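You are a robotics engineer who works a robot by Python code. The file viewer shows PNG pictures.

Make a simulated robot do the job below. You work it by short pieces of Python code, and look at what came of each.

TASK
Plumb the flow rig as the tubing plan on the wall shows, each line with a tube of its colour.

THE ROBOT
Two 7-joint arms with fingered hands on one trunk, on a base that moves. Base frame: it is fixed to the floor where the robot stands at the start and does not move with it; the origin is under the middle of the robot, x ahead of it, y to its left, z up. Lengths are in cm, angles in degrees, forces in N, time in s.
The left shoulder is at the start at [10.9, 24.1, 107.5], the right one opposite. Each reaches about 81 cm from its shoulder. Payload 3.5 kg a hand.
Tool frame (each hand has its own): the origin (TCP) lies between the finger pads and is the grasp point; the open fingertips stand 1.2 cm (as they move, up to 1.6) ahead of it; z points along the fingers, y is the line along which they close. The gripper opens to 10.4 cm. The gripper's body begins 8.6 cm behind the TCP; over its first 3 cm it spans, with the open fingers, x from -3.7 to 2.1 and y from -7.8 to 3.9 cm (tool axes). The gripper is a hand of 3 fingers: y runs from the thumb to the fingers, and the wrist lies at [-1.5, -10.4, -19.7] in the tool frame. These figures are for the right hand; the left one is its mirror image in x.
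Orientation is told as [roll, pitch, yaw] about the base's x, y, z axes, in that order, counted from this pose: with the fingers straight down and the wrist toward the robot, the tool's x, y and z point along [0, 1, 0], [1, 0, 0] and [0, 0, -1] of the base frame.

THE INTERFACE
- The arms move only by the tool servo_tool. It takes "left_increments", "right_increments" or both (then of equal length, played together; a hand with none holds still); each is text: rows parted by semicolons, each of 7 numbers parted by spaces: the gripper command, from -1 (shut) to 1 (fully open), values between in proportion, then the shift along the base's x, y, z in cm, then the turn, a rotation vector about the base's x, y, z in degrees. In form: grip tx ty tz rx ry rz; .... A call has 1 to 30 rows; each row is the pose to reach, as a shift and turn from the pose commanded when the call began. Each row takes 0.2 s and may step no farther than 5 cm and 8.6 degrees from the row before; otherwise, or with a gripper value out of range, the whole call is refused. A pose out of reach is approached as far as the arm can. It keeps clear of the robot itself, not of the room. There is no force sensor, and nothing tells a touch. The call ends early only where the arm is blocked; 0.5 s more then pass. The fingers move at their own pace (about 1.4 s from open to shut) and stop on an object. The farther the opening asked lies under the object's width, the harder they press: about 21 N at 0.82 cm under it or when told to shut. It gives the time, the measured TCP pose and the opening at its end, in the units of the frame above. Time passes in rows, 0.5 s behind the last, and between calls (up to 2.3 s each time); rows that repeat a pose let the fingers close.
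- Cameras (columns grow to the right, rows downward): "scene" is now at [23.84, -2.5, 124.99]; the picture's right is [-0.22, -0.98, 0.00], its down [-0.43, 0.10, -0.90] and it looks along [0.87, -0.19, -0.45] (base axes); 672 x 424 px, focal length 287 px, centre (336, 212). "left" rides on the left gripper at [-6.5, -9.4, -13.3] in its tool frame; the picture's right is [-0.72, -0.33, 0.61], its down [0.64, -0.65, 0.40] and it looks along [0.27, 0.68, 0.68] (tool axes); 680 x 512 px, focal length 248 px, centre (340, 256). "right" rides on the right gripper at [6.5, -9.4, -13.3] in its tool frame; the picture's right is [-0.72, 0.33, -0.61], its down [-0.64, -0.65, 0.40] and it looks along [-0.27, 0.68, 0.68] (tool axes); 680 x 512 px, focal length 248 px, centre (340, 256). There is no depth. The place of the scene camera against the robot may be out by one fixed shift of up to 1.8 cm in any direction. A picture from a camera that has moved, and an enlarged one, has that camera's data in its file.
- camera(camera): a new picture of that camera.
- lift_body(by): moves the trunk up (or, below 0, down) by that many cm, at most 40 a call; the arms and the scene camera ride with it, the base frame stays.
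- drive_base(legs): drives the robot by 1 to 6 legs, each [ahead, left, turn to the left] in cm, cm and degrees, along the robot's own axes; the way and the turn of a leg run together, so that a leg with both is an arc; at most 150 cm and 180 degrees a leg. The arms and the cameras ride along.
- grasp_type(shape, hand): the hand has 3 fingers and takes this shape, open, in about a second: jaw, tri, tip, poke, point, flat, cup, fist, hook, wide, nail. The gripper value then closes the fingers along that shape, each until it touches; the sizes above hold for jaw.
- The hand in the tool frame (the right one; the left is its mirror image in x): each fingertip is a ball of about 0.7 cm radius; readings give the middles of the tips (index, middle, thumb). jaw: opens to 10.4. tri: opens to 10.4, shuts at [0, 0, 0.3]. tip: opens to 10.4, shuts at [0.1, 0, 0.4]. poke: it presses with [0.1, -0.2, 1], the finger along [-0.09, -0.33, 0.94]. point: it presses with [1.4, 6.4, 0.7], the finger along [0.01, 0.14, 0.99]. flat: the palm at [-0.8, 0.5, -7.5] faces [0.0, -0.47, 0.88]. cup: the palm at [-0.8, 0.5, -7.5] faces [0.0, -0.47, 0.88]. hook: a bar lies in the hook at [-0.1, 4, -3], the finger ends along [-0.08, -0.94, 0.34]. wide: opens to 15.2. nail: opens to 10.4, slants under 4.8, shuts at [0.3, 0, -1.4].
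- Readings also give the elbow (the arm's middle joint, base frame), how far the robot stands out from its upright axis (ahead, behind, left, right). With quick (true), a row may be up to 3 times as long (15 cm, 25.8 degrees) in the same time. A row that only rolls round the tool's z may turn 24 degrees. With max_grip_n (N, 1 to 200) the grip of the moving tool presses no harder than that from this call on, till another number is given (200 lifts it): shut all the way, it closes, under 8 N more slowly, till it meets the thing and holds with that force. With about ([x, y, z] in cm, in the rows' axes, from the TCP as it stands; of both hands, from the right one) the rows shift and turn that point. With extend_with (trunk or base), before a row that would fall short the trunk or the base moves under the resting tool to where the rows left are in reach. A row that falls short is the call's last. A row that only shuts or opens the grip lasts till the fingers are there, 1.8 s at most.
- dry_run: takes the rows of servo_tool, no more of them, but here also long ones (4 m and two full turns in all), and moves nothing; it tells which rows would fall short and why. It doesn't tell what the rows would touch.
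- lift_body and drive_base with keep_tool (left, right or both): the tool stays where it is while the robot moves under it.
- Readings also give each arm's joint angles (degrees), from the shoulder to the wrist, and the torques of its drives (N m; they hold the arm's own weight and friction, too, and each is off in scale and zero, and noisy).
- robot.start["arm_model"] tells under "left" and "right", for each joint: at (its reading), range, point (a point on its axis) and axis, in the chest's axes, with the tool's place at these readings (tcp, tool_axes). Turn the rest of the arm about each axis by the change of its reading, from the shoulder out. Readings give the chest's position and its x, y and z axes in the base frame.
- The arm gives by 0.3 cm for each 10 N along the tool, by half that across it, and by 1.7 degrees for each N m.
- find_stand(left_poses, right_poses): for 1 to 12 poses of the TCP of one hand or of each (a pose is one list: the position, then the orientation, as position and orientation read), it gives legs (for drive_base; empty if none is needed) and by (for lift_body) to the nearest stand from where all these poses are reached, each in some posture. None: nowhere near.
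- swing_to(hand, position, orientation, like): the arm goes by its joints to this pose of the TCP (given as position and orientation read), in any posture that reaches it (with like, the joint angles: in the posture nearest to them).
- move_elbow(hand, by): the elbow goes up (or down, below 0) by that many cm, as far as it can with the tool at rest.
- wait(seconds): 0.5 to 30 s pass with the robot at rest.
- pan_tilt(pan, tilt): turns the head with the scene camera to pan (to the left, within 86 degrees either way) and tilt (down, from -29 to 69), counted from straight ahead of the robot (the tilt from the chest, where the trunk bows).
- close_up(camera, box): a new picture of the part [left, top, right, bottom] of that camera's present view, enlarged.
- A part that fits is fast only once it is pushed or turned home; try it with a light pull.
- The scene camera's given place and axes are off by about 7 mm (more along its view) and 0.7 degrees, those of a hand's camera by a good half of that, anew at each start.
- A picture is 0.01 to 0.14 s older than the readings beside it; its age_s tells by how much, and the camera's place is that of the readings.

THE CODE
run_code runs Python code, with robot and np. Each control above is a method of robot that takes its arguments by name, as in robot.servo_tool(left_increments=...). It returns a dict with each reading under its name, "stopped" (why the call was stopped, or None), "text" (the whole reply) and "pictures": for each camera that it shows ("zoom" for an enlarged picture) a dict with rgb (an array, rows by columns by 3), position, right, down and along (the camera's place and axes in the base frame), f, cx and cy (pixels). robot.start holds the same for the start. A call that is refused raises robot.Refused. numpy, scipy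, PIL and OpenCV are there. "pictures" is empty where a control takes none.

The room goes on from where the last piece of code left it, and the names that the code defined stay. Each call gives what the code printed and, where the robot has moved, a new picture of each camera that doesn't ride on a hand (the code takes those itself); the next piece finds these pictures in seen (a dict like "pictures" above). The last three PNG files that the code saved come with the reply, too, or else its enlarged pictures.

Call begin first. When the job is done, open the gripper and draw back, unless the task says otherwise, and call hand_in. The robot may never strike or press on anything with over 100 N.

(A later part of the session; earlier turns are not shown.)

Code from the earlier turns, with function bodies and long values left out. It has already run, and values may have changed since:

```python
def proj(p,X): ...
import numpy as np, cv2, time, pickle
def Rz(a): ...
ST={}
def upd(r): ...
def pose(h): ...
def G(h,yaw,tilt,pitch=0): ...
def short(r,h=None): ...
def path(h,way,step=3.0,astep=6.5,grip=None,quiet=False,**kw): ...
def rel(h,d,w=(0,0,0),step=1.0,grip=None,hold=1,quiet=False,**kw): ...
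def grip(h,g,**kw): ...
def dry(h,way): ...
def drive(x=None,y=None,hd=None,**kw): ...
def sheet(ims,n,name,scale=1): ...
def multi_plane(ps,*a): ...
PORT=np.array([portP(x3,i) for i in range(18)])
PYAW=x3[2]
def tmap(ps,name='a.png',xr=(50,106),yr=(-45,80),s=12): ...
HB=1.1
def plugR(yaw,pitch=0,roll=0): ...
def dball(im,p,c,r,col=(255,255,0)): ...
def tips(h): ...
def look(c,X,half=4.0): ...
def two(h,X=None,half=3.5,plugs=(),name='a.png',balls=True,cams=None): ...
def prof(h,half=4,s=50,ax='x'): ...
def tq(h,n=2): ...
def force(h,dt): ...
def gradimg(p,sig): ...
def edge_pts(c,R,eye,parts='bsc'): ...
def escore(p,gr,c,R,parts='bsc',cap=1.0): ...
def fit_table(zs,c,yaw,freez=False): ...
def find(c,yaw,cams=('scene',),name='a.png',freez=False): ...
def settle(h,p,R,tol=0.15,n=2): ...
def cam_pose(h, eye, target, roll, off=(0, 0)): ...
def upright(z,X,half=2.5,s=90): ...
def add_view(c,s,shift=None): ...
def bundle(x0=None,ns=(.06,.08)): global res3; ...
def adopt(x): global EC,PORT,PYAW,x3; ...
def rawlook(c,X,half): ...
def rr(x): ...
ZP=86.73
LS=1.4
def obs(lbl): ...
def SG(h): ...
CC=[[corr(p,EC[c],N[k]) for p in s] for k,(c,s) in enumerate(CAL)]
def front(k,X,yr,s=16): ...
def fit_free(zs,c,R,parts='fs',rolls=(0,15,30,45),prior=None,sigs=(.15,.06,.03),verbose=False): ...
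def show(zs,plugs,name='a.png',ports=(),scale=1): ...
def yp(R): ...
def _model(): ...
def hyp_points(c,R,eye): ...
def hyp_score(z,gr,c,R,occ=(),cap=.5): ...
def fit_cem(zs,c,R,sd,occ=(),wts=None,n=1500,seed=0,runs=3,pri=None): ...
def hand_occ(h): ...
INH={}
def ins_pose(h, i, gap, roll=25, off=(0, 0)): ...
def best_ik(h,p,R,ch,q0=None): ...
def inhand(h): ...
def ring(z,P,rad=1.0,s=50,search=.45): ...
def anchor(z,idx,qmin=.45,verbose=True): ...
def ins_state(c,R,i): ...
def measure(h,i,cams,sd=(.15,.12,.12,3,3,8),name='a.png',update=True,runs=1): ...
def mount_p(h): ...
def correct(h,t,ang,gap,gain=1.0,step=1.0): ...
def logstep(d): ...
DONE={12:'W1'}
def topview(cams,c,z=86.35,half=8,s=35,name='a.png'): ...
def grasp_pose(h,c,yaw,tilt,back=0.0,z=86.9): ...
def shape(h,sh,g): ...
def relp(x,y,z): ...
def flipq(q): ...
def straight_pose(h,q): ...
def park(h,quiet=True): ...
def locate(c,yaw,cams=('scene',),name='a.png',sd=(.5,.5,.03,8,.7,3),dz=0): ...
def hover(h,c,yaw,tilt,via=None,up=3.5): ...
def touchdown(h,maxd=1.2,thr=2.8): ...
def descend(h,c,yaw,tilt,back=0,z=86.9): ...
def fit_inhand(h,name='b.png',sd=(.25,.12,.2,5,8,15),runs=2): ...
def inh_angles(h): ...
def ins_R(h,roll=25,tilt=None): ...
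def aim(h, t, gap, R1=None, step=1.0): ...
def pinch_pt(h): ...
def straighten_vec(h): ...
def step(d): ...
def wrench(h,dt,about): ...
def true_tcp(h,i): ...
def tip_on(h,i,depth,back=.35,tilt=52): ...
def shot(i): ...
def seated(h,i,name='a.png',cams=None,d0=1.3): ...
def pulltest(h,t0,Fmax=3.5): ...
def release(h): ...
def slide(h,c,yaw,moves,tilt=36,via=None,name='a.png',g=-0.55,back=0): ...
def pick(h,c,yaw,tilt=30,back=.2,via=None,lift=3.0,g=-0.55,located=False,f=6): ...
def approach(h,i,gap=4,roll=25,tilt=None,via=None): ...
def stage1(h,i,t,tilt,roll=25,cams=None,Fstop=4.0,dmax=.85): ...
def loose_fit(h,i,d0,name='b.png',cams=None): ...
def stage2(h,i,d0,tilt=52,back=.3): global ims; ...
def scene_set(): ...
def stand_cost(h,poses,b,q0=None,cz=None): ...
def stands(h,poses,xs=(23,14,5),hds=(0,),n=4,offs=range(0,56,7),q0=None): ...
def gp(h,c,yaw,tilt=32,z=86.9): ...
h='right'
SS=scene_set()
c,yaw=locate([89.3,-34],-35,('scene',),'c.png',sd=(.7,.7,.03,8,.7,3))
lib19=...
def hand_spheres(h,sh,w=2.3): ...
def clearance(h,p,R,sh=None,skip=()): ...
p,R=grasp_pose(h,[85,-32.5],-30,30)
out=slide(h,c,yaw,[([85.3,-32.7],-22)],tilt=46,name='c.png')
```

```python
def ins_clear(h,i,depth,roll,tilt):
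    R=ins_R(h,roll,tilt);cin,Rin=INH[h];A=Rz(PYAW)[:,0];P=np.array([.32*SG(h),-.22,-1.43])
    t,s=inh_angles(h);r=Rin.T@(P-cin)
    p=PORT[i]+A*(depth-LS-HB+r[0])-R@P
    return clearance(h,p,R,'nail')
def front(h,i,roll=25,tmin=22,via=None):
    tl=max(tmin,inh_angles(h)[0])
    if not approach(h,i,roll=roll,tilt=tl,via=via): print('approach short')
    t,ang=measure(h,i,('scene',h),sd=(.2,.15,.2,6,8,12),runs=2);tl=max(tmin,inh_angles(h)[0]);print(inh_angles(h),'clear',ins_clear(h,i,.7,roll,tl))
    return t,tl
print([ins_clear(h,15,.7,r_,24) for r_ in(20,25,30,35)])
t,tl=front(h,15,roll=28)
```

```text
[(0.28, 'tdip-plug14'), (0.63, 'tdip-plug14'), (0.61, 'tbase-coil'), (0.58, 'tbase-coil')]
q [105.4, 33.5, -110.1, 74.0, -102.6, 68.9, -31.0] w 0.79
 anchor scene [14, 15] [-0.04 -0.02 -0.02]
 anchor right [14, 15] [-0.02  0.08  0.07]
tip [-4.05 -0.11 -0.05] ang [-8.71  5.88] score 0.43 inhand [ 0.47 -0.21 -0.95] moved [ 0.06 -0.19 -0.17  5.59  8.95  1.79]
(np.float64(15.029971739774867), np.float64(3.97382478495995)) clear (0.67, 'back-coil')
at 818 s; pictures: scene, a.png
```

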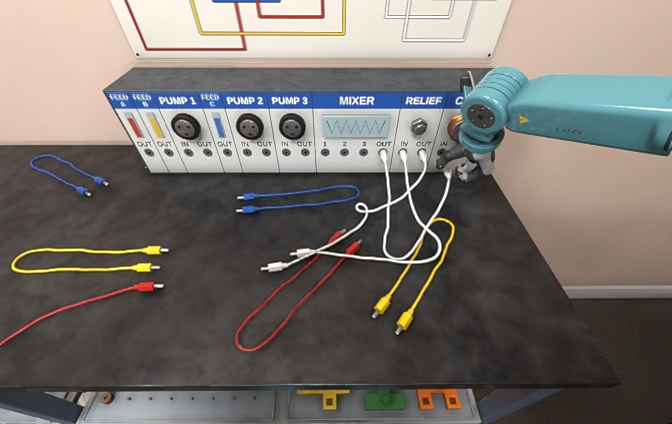

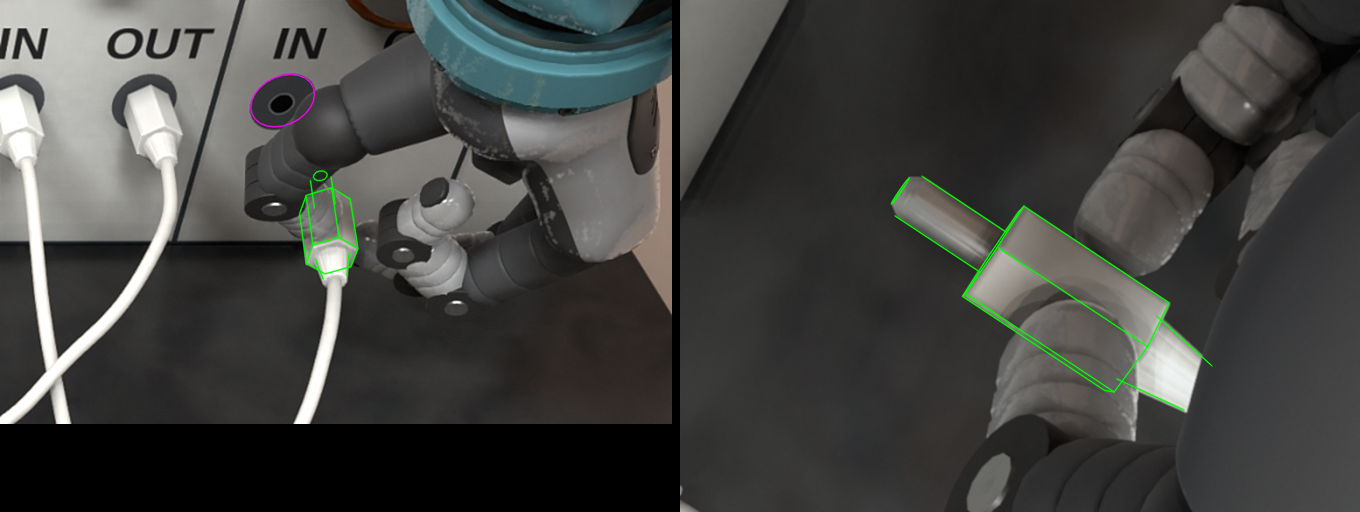

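```python
print(ins_clear(h,15,.7,28,20))
d=stage1(h,15,t,20,roll=28,Fstop=5)
```

```text
(0.51, 'back-coil')
 anchor scene [14, 16] [-0.03 -0.01  0.02]
 anchor right [14] [-0.01  0.   -0.  ]
tip [-1.58  0.05 -0.02] ang [-2.43  2.89] score 0.47 inhand [ 0.49 -0.19 -0.92] moved [ 0.02 -0.03  0.01 -1.65  0.1  -1.56]
 anchor scene [14] [-0.02 -0.01 -0.03]
 anchor right [] [0. 0. 0.]
tip [-0.55 -0.1  -0.04] ang [-2.56  1.78] score 0.40 inhand [ 0.41 -0.17 -0.83] moved [-0.04 -0.1  -0.03 -1.12  0.08 -0.84]
blocked at mouth ['-0.10:[ 0.2  0.1 -0.7]', '0.15:[-2.2 -0.2 -0.5]', '0.35:[-5.1  0.  -0.4]']
at 825 s; pictures: scene, b.png
```

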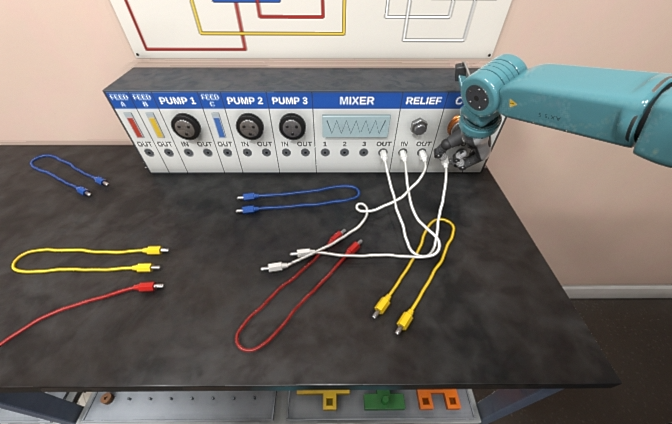

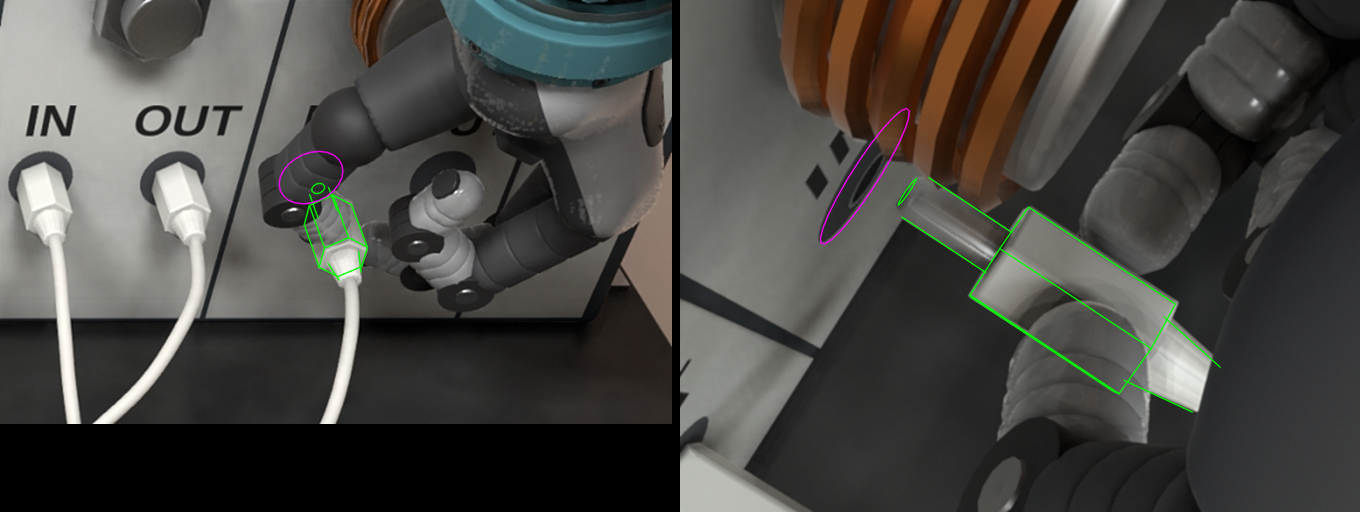

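```python
MP=Rz(PYAW);OP=PORT[0].copy();S_=40
ref,okk=multi_plane(CC[0],OP,-MP[:,1],[0,0,-1],(-2.0,76.6),(-3.1,5.2),S_)
gref=cv2.GaussianBlur(cv2.cvtColor(ref,cv2.COLOR_RGB2GRAY).astype(np.float32),(0,0),1.6)
gx=cv2.Sobel(gref,cv2.CV_32F,1,0)/8;gy=cv2.Sobel(gref,cv2.CV_32F,0,1)/8
E=cv2.Canny((gx*40).astype(np.int16),(gy*40).astype(np.int16),200,320,L2gradient=True)>0
vv,uu=np.nonzero(E);a_=(uu+.5)/S_-2.0;b_=(vv+.5)/S_-3.1
REFP=OP-a_[:,None]*MP[:,1]-b_[:,None]*np.array([0,0,1.]);nn=np.c_[gx[vv,uu],gy[vv,uu]];nn/=np.linalg.norm(nn,axis=1)[:,None]
REFN=-nn[:,:1]*MP[:,1]-nn[:,1:]*np.array([0,0,1.])
dport=np.linalg.norm(REFP[:,None]-PORT[None],axis=2).min(1);keep=(dport>.8)&(np.arange(len(REFP))%3==0)&(b_>-2.9)
REFP,REFN=REFP[keep],REFN[keep];print(len(REFP))
lib20=r'''
def anchor2(z,i,span=7.5,sd=.12):
    m=np.abs(REFP[:,1]-PORT[i,1])<span;P,Nn=REFP[m],REFN[m];H,W=z['rgb'].shape[:2];u=proj(z,P)
    m=(u[:,0]>8)&(u[:,0]<W-8)&(u[:,1]>8)&(u[:,1]<H-8);P,Nn,u=P[m],Nn[m],u[m];z=dict(z)
    if len(P)<40: z['shift']=np.zeros(3);z['used']=[];return z
    T=np.cross(Nn,Rz(PYAW)[:,0]);t=proj(z,P+.01*T)-u;t/=np.linalg.norm(t,axis=1)[:,None];n=np.c_[t[:,1],-t[:,0]];n*=np.sign(((proj(z,P+.01*Nn)-u)*n).sum(1))[:,None]
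    J=np.stack([(proj(z,P-.01*e)-u)/.01 for e in np.eye(3)],2)
    g0=np.log(cv2.cvtColor(z['rgb'],cv2.COLOR_RGB2GRAY).astype(np.float32)+10);sc=z['f']/np.linalg.norm(PORT[i]-z['position'])
    rs=np.random.RandomState(0);mu=np.zeros(3);C=np.eye(3)*sd**2*1.5
    for sg in(.06,.06,.04,.03,.02,.02,.02):
        s_=max(1.,sg*sc);g=cv2.GaussianBlur(g0,(0,0),s_);gx=cv2.Sobel(g,cv2.CV_32F,1,0)/8*s_;gy=cv2.Sobel(g,cv2.CV_32F,0,1)/8*s_
        X=rs.multivariate_normal(mu,C,400);U=(u[None]+np.einsum('kij,nj->nki',J,X)-.5).astype(np.float32)
        v=cv2.remap(gx,U[...,0],U[...,1],cv2.INTER_LINEAR)*n[:,0]+cv2.remap(gy,U[...,0],U[...,1],cv2.INTER_LINEAR)*n[:,1]
        s=np.clip(v,-.1,.35).mean(1);s=s-.03*max(s.max(),.01)*((X/sd)**2).sum(1)
        o=np.argsort(-s)[:25];mu=X[o].mean(0);C=.8*np.cov(X[o].T)+.12*C
    z['position']=z['position']+mu;z['shift']=mu;z['used']=[len(P),round(float(s.max()),3)]
    if s.max()<.015: z['position']=z['position']-mu;z['shift']=0*mu;z['used']=[]
    return z
'''
open('lib20.py','w').write(lib20);exec(lib20)
ims=[]
for k in('scene',h):
    z=look(k,PORT[15],7);a=anchor2(z,15);b=anchor(z,[13,14,15,16,17]);print(a['shift'],a['used'])
    im=z['rgb'].copy()
    for u in proj(a,REFP[np.abs(REFP[:,1]-PORT[15,1])<7.5]):
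        if 0<=u[0]<im.shape[1] and 0<=u[1]<im.shape[0]: im[int(u[1]),int(u[0])]=(255,0,0)
    ims.append(im)
sheet(ims,2,'a.png')
```

```text
6695
 anchor scene [13, 14] [-0.02 -0.   -0.02]
[-0.   -0.01  0.02] [1411, 0.16]
 anchor right [] [0. 0. 0.]
[-0.05  0.06 -0.  ] [1411, 0.115]
at 825 s; pictures: a.png
```

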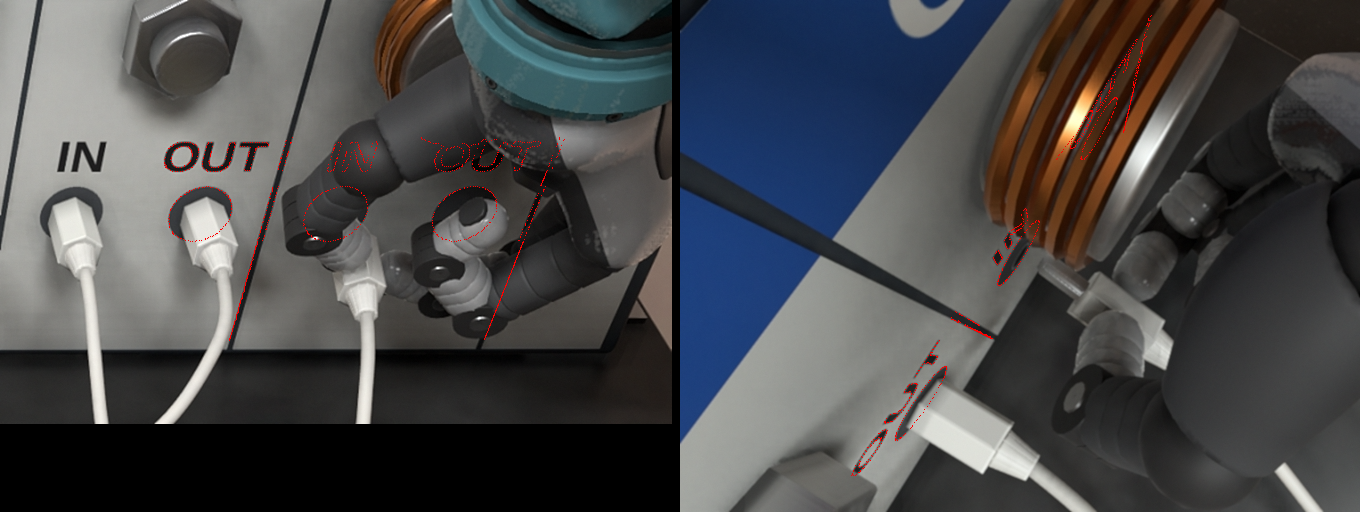

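```python
anchor_ring=anchor
def anchor(z,idx,qmin=None,verbose=True):
    i=int(np.clip(idx[1] if len(idx)<5 else idx[2],0,17));z=anchor2(z,i)
    if verbose and not z['used']: print(' no anchor',z['cam'])
    return z
t,ang=measure(h,15,('scene',h),sd=(.2,.15,.2,6,8,12),runs=2,name='c.png');print(inh_angles(h))
d=stage1(h,15,t,20,roll=28,Fstop=5)
```

```text
tip [-0.63 -0.13  0.11] ang [-6.25  2.87] score 0.40 inhand [ 0.3  -0.2  -0.91] moved [-0.14  0.05  0.01  0.81  3.59  1.86]
(np.float64(14.764795683340752), np.float64(8.139124970949458))
tip [-1.75 -0.03 -0.12] ang [-1.41  4.39] score 0.43 inhand [ 0.3  -0.22 -0.95] moved [-0.01  0.04  0.    0.18 -0.73 -2.  ]
tip [-0.52  0.01 -0.  ] ang [-1.41  4.58] score 0.40 inhand [ 0.33 -0.22 -0.91] moved [ 0.04 -0.02 -0.02  0.28  0.05  1.49]
-0.10:[-0.   0.  -0.1] 0.15:[-3.  -0.2  0. ] 0.35:[-4.  -0.  -0.3] 0.40:[-3.8 -0.1 -1. ] 0.57:[-4.4 -0.6 -0. ] 0.74:[-4.8 -0.6 -0.2] 0.91:[-4.2 -0.2 -0.1] 1.08:[-2.9 -0.4 -0.2]
tip [ 0.48 -0.07 -0.19] ang [-5.29  0.52] score 0.22 inhand [-0.37 -0.38 -0.89] moved [-0.62 -0.17 -0.18  0.27  5.06 12.99]
(np.float64(16.641978677468035), np.float64(12.49478746008511)) 0.54
at 839 s; pictures: scene, c.png, b.png, a.png
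```

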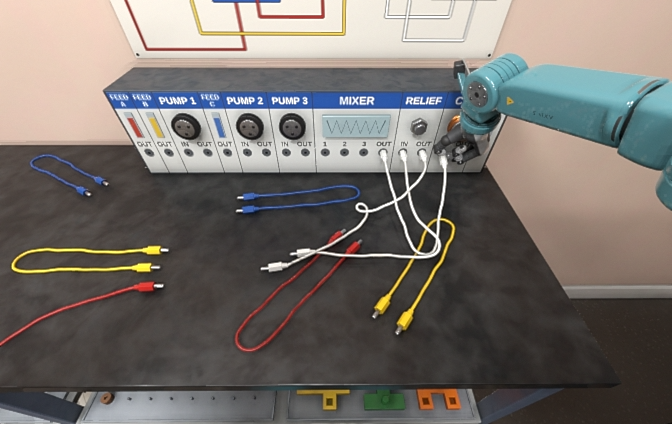

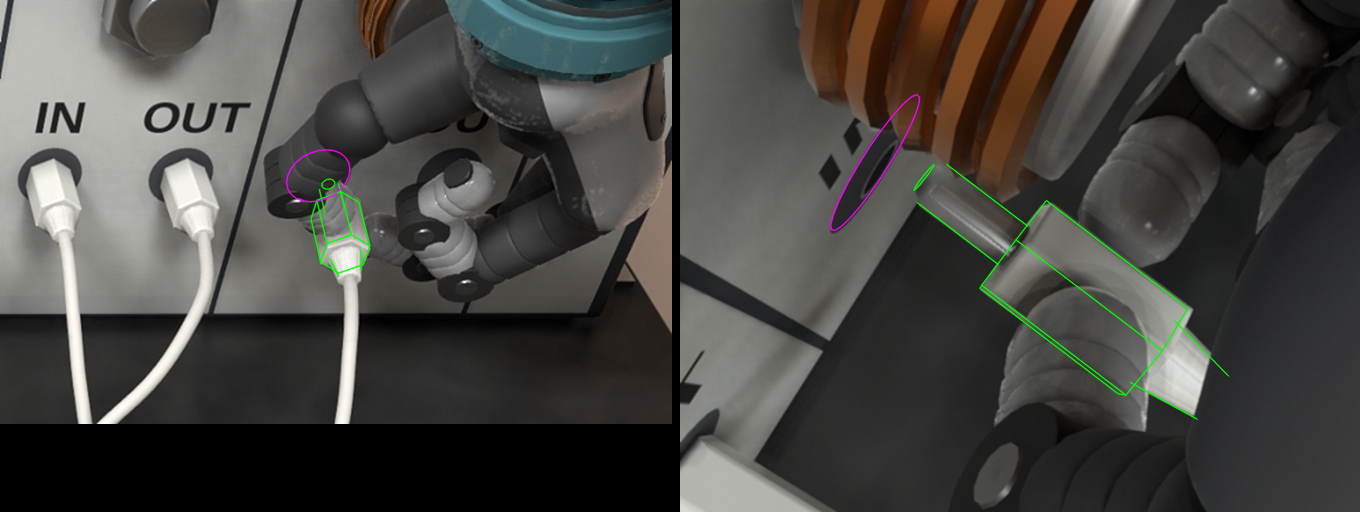

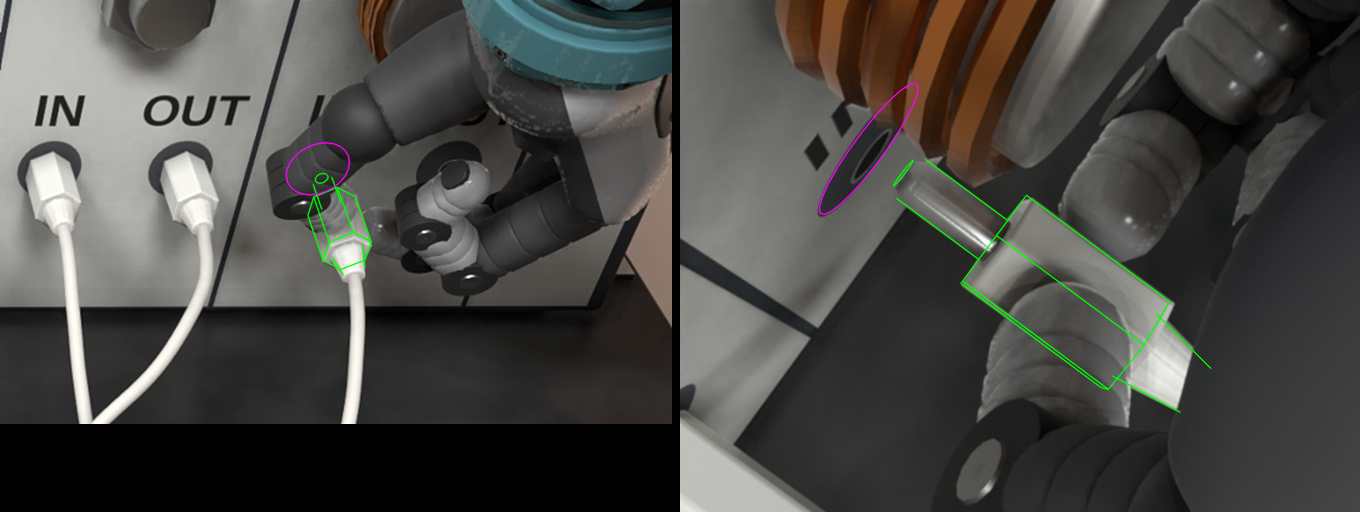

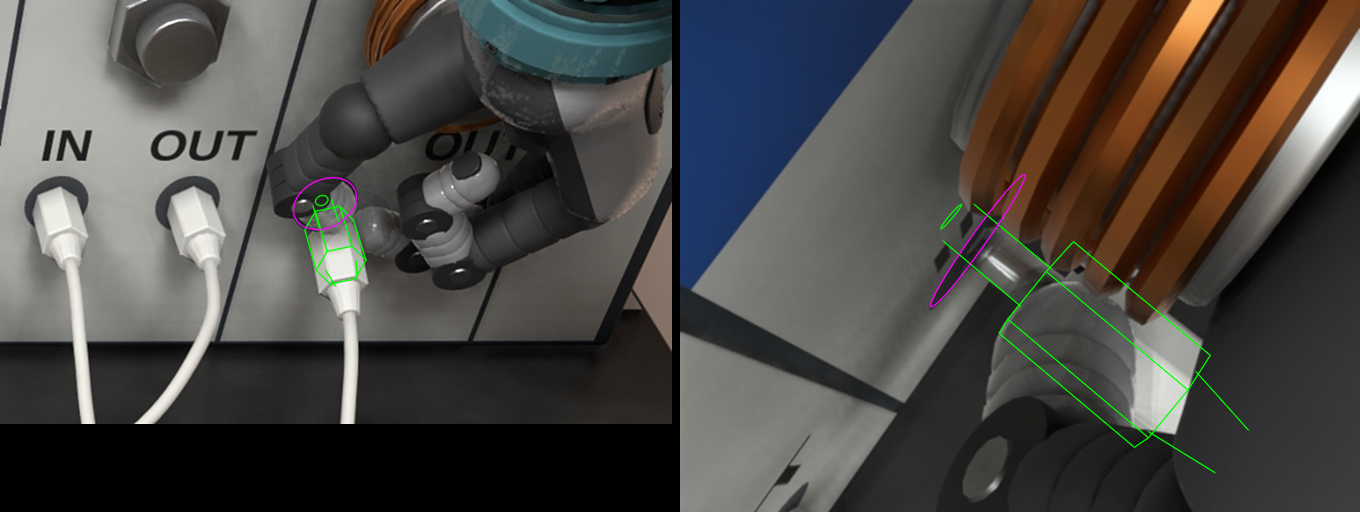

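```python
A=Rz(PYAW)[:,0]
rel(h,-A*2.5,step=.4,quiet=True);print(ST[h+'_width']);two(h,balls=False,name='b.png')
def place(h,c,yaw,tilt=26,via=None,step=1.0):
    p,R=grasp_pose(h,c,yaw,tilt,0,86.9)
    path(h,list(via or [])+[(p+[0,0,2.5],R)],step=step,astep=3,quiet=True);print('w',ST[h+'_width'])
    rel(h,p+[0,0,.6]-pose(h)[0],step=.5,quiet=True);touchdown(h,.9,2)
    grip(h,-0.55,quiet=True,max_grip_n=200);upd(robot.wait(seconds=.5));rel(h,[0,0,3],step=.8,quiet=True)
place(h,[87,-32],-15,22)
hover(h,[86.5,-32],-20,30);c,yaw=locate([86.2,-31.8],-20,(h,'scene'),sd=(.7,.7,.03,12,.7,3))
```

```text
0.53
w 0.53
touch cmd 85.85 z 86.10 [-0.04 -0.15  2.9 ]
plug [ 86.28 -31.96  86.71] yaw,pitch [-23.45   0.43] score 0.45
at 853 s; pictures: scene, b.png, a.png
```

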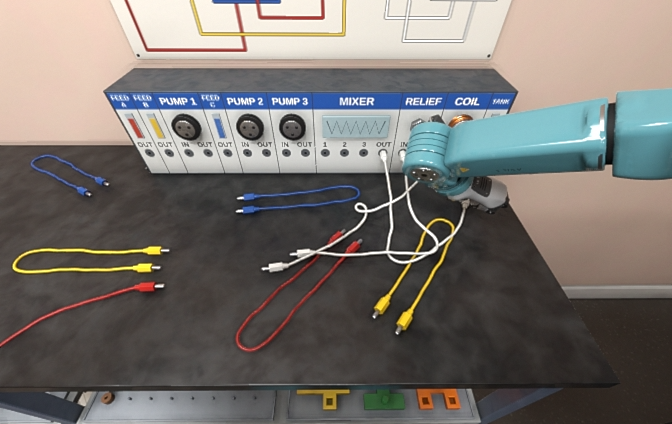

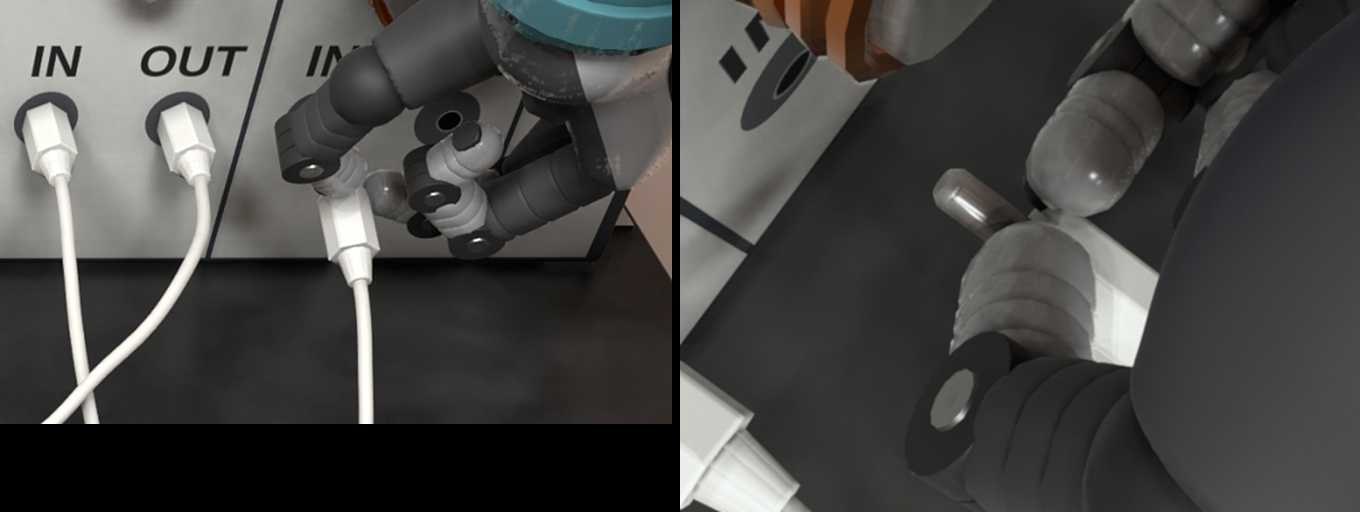

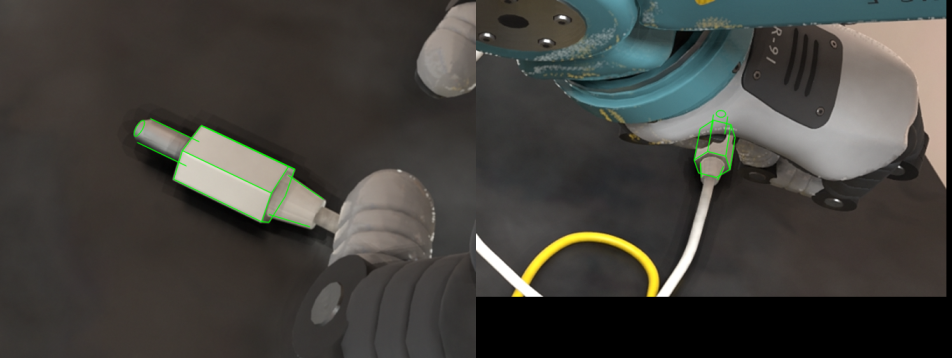

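```python
def observe(ho,i,dist=35,z=101,x=85):
    s=-SG(ho);eye=np.array([x,PORT[i,1]+s*dist,z]);pO,RO=cam_pose(ho,eye,PORT[i]+[0,0,3],150*s,(30*s,0))
    print('observer',pO,clearance(ho,pO,RO))
    way=[(np.array([70,pO[1]+s*16,114.]),G(ho,-85*s,50)),(pO+[-8,s*6,6],RO),(pO,RO)]
    return path(ho,way,quiet=True)
def unobserve(ho):
    s=-SG(ho);p,R=pose(ho);path(ho,[(p+[-8,s*6,6],R),(np.array([70,p[1]+s*16,114.]),G(ho,-85*s,50))],quiet=True);park(ho)
print(pick(h,c,yaw,f=6,back=.35,located=True))
grip(h,-1,max_grip_n=14,quiet=True)
observe('left',15);short({'text':''})
t,tl=front(h,15,roll=22,tmin=20)
t3,ang=measure(h,15,('scene','left',h),name='c.png')
```

```text
touch cmd 85.27 z 85.39 [ 0.54 -0.38  5.89]
dz -0.02 widths [1.02, 0.95, 0.95]
inhand [ 0.51 -0.1  -1.19] tilt 27.6 side -0.4 scores [np.float64(0.63), np.float64(0.59)] w 0.95
True
observer [ 84.95  -9.84 105.58] (7.74, 'cam-pump')
left p [ 84.72 -10.07 105.49] w 3.76 q [ 82.  23. -79.  74. -26.  36. -10.] elb [ 59.  31. 109.]
right p [ 86.48 -32.07  89.34] w 0.88 q [ 103.   20. -120.   69. -111.   94.   -4.] elb [ 61. -34. 117.]
['']
q [105.1, 32.1, -111.8, 76.6, -109.7, 70.8, -24.7] w 0.87
tip [-4.09  0.01  0.17] ang [-1.82  0.32] score 0.52 inhand [ 0.53 -0.25 -1.22] moved [ 0.01  0.13 -0.1  -0.05  1.61  5.83]
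(np.float64(26.675248434905903), np.float64(0.932573883527824)) clear (0.41, 'tdip-plug14')
tip [-4.09  0.    0.13] ang [-1.7   0.64] score 0.46 inhand [ 0.51 -0.22 -1.18] moved [ 0.   -0.06  0.    0.34 -0.06 -0.34]
at 883 s; pictures: scene, b.png, a.png, c.png
```

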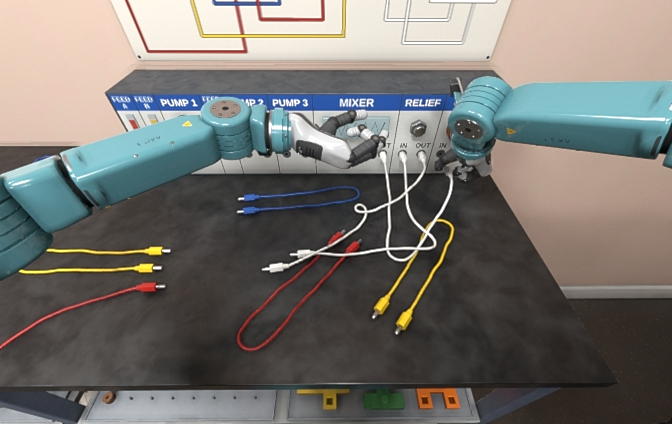

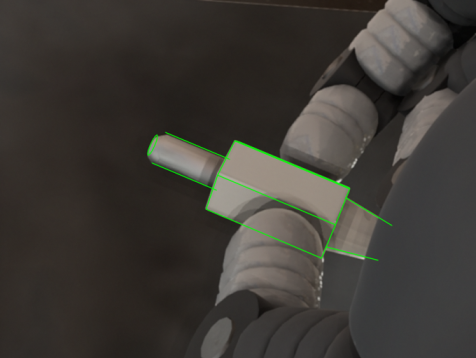

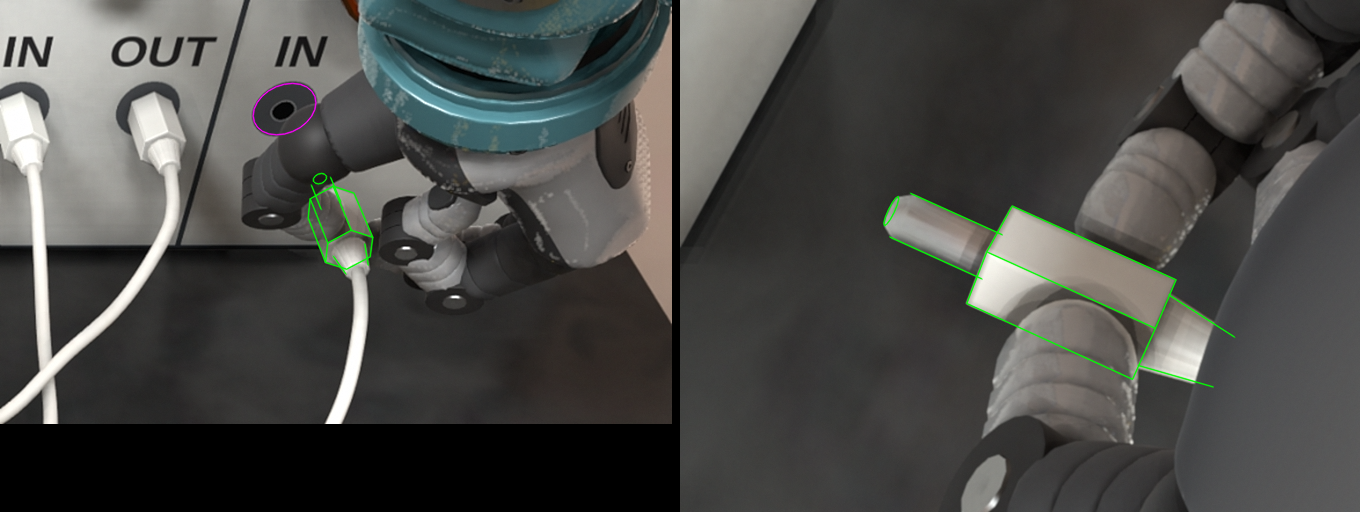

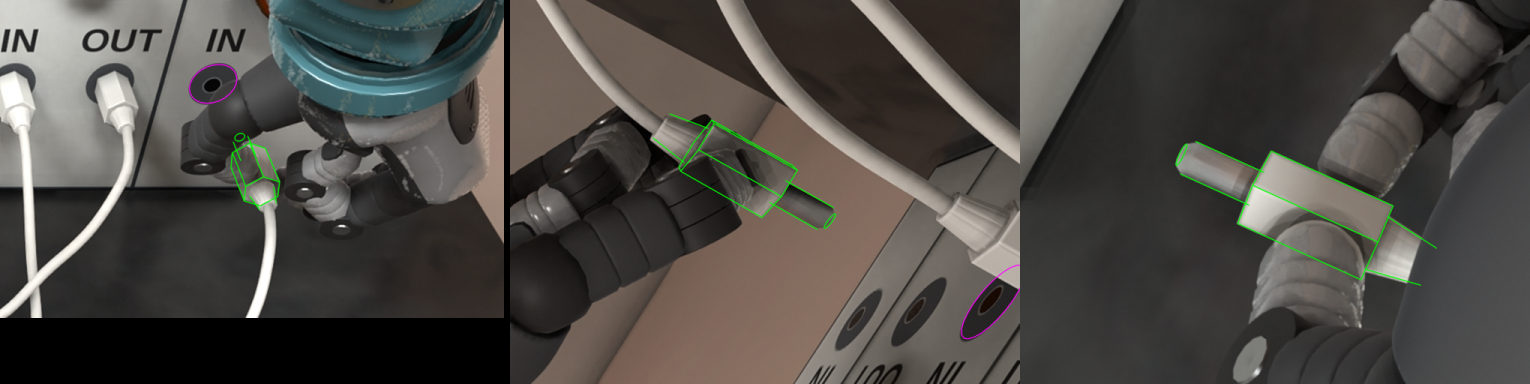

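```python
lib21=r'''
def stage1(h,i,t,tilt,roll=22,cams=None,Fstop=5.0,dmax=.8):
    cams=cams or ('scene',h);A=Rz(PYAW)[:,0]
    aim(h,t,1.6,ins_R(h,roll,tilt));t,ang=measure(h,i,cams,sd=(.15,.12,.12,4,5,8),name='b.png')
    aim(h,t,0.5);t,ang=measure(h,i,cams,sd=(.08,.08,.08,3,3,6),name='b.png')
    if np.abs(t[1:]).max()>.3 or abs(t[0]+.5)>.35: print('large offset, stop');return None
    t0=tq(h,4);L=[]
    def st(d):
        rel(h,d,quiet=True);F=force(h,tq(h,2)-t0);L.append('%.2f:%s'%(x,np.round(F,1)));return F
    inn=False
    for dz in(0,.15,-.15,.28,-.28):
        rel(h,A*(-.25-t[0])-[0,t[1],t[2]-dz],quiet=True)
        x=.05;F=st(A*.3);x=.2;F=st(A*.15)
        if F[0]>-2.6: x=.33;F=st(A*.13)
        if F[0]>-2.6: inn=True;break
        print('rim dz',dz,' '.join(L));L=[];rel(h,-A*(x+.45),quiet=True,hold=2)
        t,ang=measure(h,i,cams,sd=(.15,.1,.1,4,4,8),name='b.png')
        if np.abs(t[1:]).max()>.45 or abs(t[0]+.5)>.45: print('large offset, stop');return None
    if not inn: return None
    d,Q=straighten_vec(h);n=int(np.ceil(np.linalg.norm(d)/.25)) if np.linalg.norm(d)>.15 else 0
    for k in range(n): x+=.05;F=st(d/n+A*.05)
    if n:
        c,Rp=inhand(h);P=pinch_pt(h);p,R=pose(h);INH[h]=(R.T@(P+Q@(c-P)-p),R.T@Q@Rp)
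    while x<dmax+.1 and F[0]>-Fstop:
        x+=.17;F=st(A*.17+np.clip([0,F[1]*.02,F[2]*.02],-.07,.07))
    print(' '.join(L))
    if F[0]<-1.5: rel(h,A*F[0]/25,quiet=True)
    t,ang=measure(h,i,cams,sd=(.25,.1,.1,4,5,8),runs=1);print(inh_angles(h),ST[h+'_width'])
    return t[0]
'''
open('lib21.py','w').write(lib21);exec(lib21)
d=stage1(h,15,t3,26,roll=22,cams=('scene','left',h))
```

```text
tip [-1.64  0.03 -0.01] ang [ 0.09 -0.06] score 0.44 inhand [ 0.55 -0.24 -1.12] moved [ 0.06 -0.01 -0.04 -0.11  0.26  2.34]
tip [-0.49 -0.01  0.04] ang [-0.75 -1.34] score 0.42 inhand [ 0.53 -0.23 -1.2 ] moved [-0.05  0.05  0.05 -0.85  0.75 -0.02]
0.05:[-0.2 -0.   0.2] 0.20:[-0.9  0.3  0.4] 0.33:[-1.5  0.2  0.2] 0.50:[-2.2  0.1 -0.9] 0.67:[-4.6 -0.1 -0.4] 0.84:[-5.3  0.8  0. ]
tip [ 0.51 -0.04 -0.22] ang [-3.95 -0.89] score 0.30 inhand [ 0.44 -0.19 -1.02] moved [ 0.   -0.19 -0.07 -0.07  3.33  5.86]
(np.float64(25.0477387150279), np.float64(4.942437968986911)) 0.67
at 894 s; pictures: scene, b.png, a.png
```

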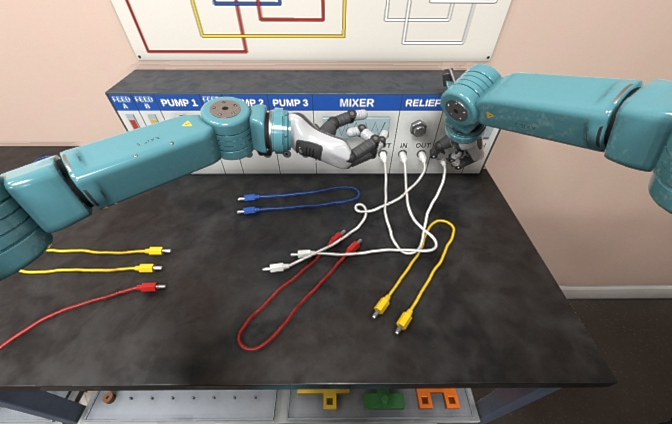

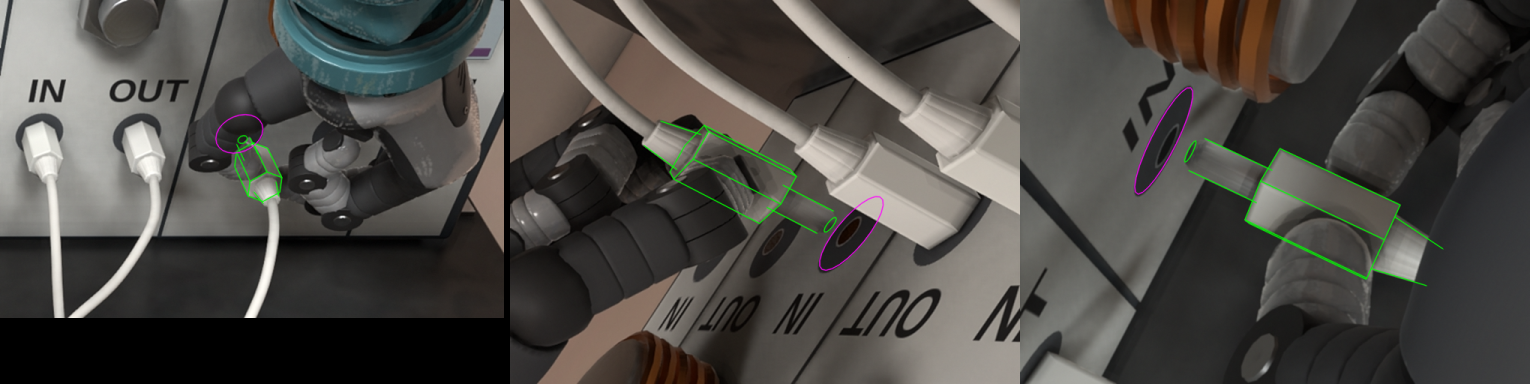

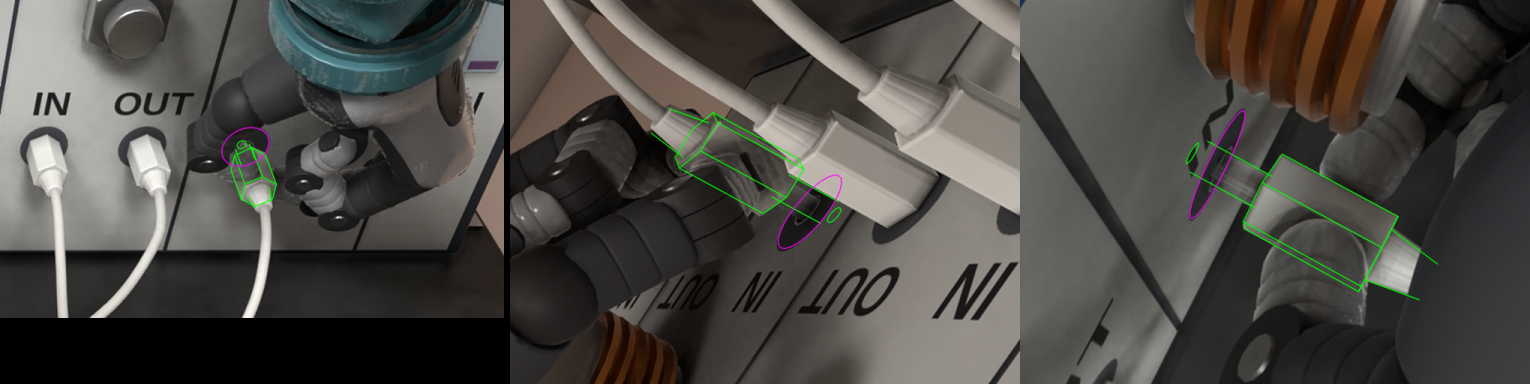

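```python
release(h);unobserve('left')
ok=stage2(h,15,.5);print(ok)
if ok: DONE[15]='W1'
```

```text
loose: depth 0.59 [0.03 0.04] [-1.03  6.61] score 0.37
off [-0.01 -0.   -0.15] [1411, 0.189]
[ 0.9 -3.1 -1.2] w0.76 0.76:[-2.  -2.4 -0.9] 0.93:[-3.8 -2.1 -1. ] 1.10:[-5.9 -0.9 -1.5] 1.27:[-7.  -1.1 -1. ] 1.44:[-9.4 -1.5 -1. ] 1.61:[-9.7 -1.2 -1.2] 1.78:[-8.9 -0.8 -0.6] 1.95:[-11.8  -1.2  -0.3] 2.12:[-15.5  -1.3   0.2] w 0.77
pull [np.float64(-5.5), np.float64(-2.2), np.float64(-0.1), np.float64(3.9)] back 1.03
port 15 depth 1.38 [ 0.05 -0.02] [-0.08  0.31] score 0.35 [[1411, 0.209]]
held True
True
at 947 s; pictures: scene, b.png, c.png, a.png
```

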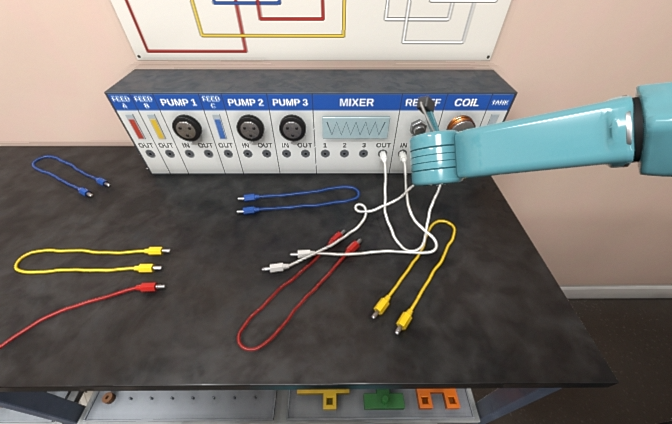

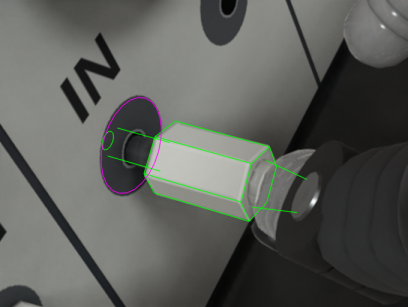

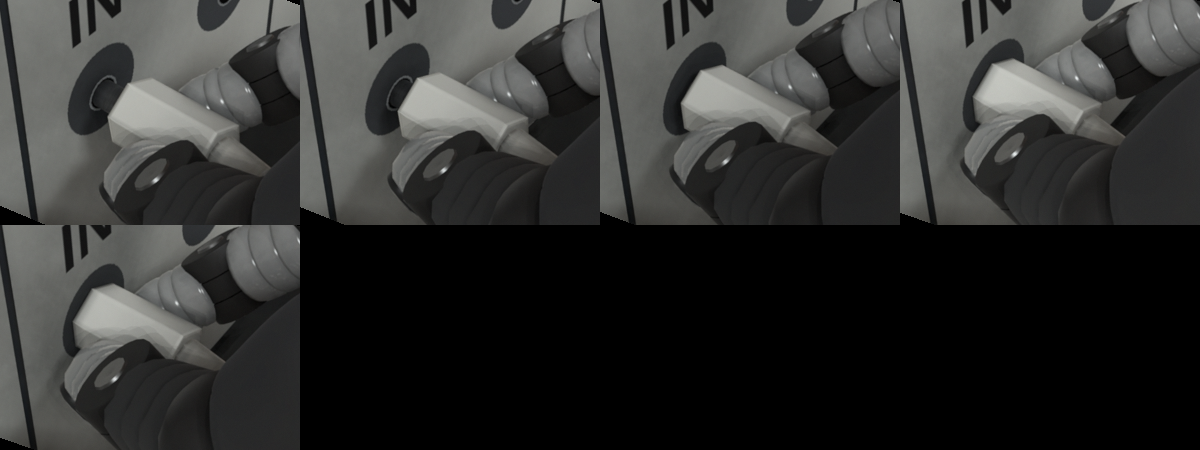

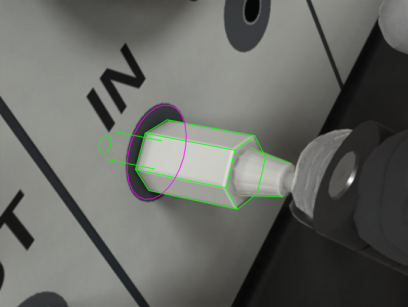

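```python
park(h)
b=stands(h,[gp(h,[69.4,6.3],103),gp(h,[70,11],95,30,85.5),gp(h,[79,8],80,28,85.5)],xs=(23,16,8),offs=range(0,43,7))
r=drive(b[0],b[1],b[2])
out=slide(h,[69.4,6.3],103,[([70,11.5],100)],via=[(np.array([68,-4,104.]),G(h,80,32))],name='c.png')
if out: print(pick(h,*out,f=6))
```

```text
0.11 (16, 15, 0) [[108, 41, -128, 104, -137, 15, -81], [95, 36, -113, 105, -145, 34, -72], [96, 29, -112, 88, -139, 37, -71]]
0.13 (16, 8, 0) [[104, 31, -123, 102, -142, 22, -71], [97, 23, -115, 99, -147, 37, -63], [97, 17, -115, 82, -138, 40, -63]]
0.43 (23, 22, 0) [[111, 60, -133, 120, -141, 15, -87], [93, 54, -113, 123, -154, 36, -73], [94, 48, -110, 109, -148, 41, -68]]
0.53 (23, 8, 0) [[102, 37, -121, 119, -156, 34, -60], [96, 26, -116, 115, -157, 49, -53], [97, 23, -115, 101, -149, 51, -52]]
base [15.92 14.8   0.4 ] None
plug [69.3   6.31 86.73] yaw,pitch [99.26  0.17] score 0.57
touch cmd 87.03 z 87.27 [-0.3  -0.72  4.48]
dz 0.21 widths [0.73, 0.67]
plug [69.88  9.9  86.71] yaw,pitch [106.59  -0.36] score 0.12
touch cmd 85.79 z 85.89 [-1.46 -1.26  2.93]
dz 0.48 widths [0.62, 0.59, 0.59]
inhand [ 0.3  -0.21 -1.4 ] tilt 18.5 side -0.2 scores [np.float64(0.14), np.float64(0.12)] w 0.59
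True
at 985 s; pictures: scene, c.png, a.png, b.png
```

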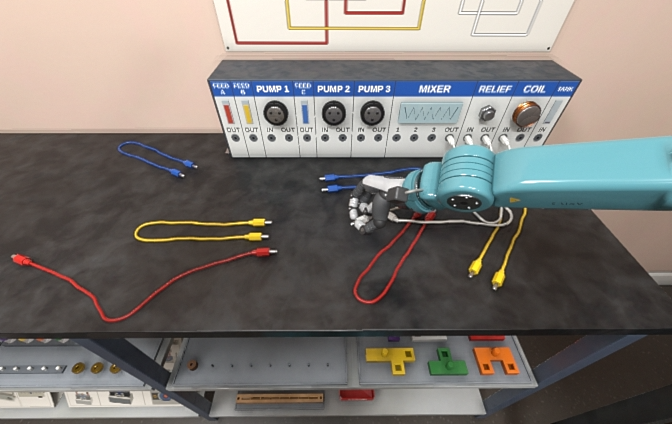

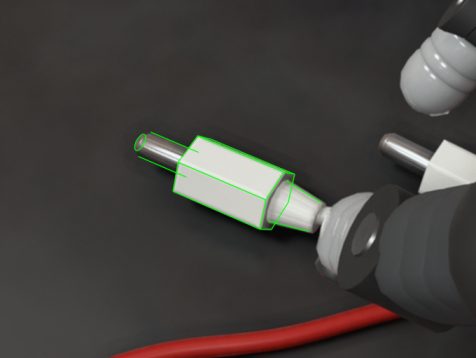

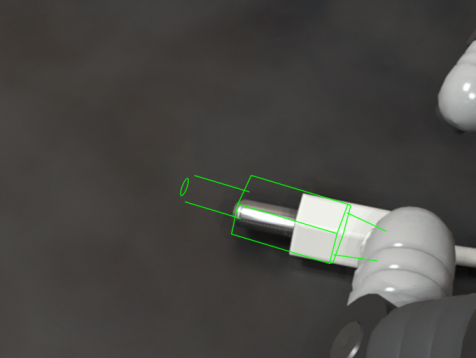

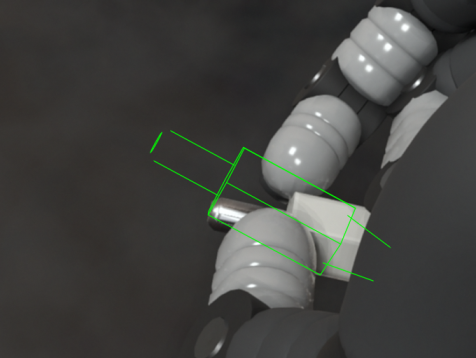

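```python
lib22=r'''
class Bad(Exception): pass
def locate(c,yaw,cams=('scene',),name='a.png',sd=(.5,.5,.03,8,.7,3),dz=0,minsc=.36):
    c0=np.array([c[0],c[1],ZP+dz]);zs=[look(k,c0,4) for k in cams]
    c1,R1,rs=fit_cem(zs,c0,plugR(yaw),sd,runs=1,n=2400)
    if rs[0][0]<minsc:
        zs=[look(k,c0,5.5) for k in cams];a=Rz(yaw)[:,0];out=[]
        for s in(-2.5,-1.2,0,1.2): out.append(fit_cem(zs,c0+a*s,plugR(yaw),(.7,.8,.08,16,2,12),runs=1,n=2400))
        c1,R1,rs=max(out,key=lambda o:o[2][0][0])
    show(zs,[(c1,R1)],name,scale=.5);y=yp(R1)
    print('plug',c1,'yaw,pitch',y,'score %.2f'%rs[0][0])
    if rs[0][0]<minsc: raise Bad('poor fit')
    return c1,y[0]
'''
open('lib22.py','w').write(lib22);exec(lib22)
place(h,[78,5.5],100,20,via=[(pose(h)[0]+[8,-4,0],pose(h)[1])])
park(h);SS=scene_set();tmap(SS,'b.png',xr=(50,100),yr=(-42,35),s=14)
```

```text
w 0.6
touch cmd 85.42 z 85.62 [-0.41 -0.58  2.57]
at 1001 s; pictures: scene, b.png
```

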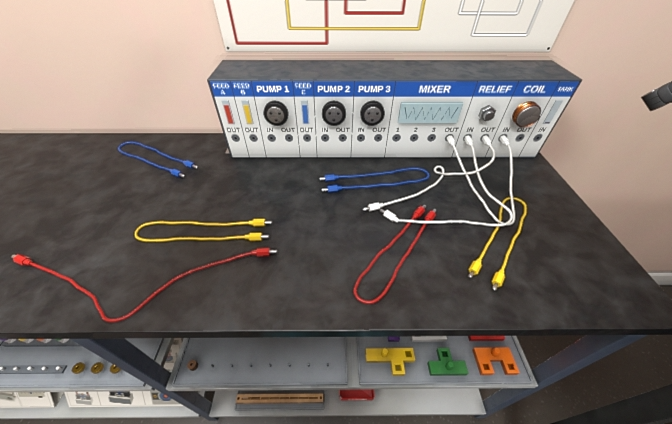

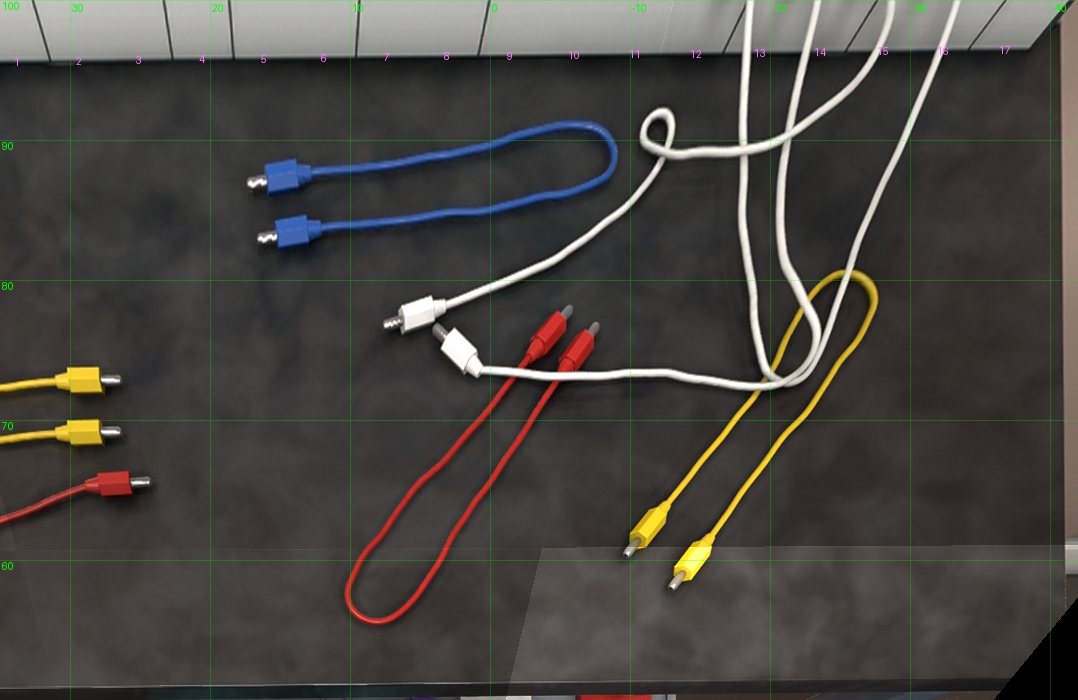

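```python
out=slide(h,[74.9,2.3],42,[([72,5],70),([70.5,11],90)],via=[(np.array([70,-6,104.]),G(h,50,32))],name='c.png')
if out: print(pick(h,*out,f=6,back=.35))
```

```text
plug [74.91  2.19 86.73] yaw,pitch [45.13  0.1 ] score 0.64
touch cmd 87.02 z 87.22 [-0.01 -0.54  3.17]
dz 0.16 widths [0.82, 1.11, 1.08]
plug [70.29 10.82 86.73] yaw,pitch [99.5   0.03] score 0.54
touch cmd 85.27 z 85.52 [-1.29 -1.65  3.64]
dz 0.11 widths [1.07, 1.09, 1.09]
inhand [ 0.53 -0.13 -1.4 ] tilt 21.6 side -2.9 scores [np.float64(0.59), np.float64(0.59)] w 1.09
True
at 1042 s; pictures: scene, c.png, a.png, b.png
```

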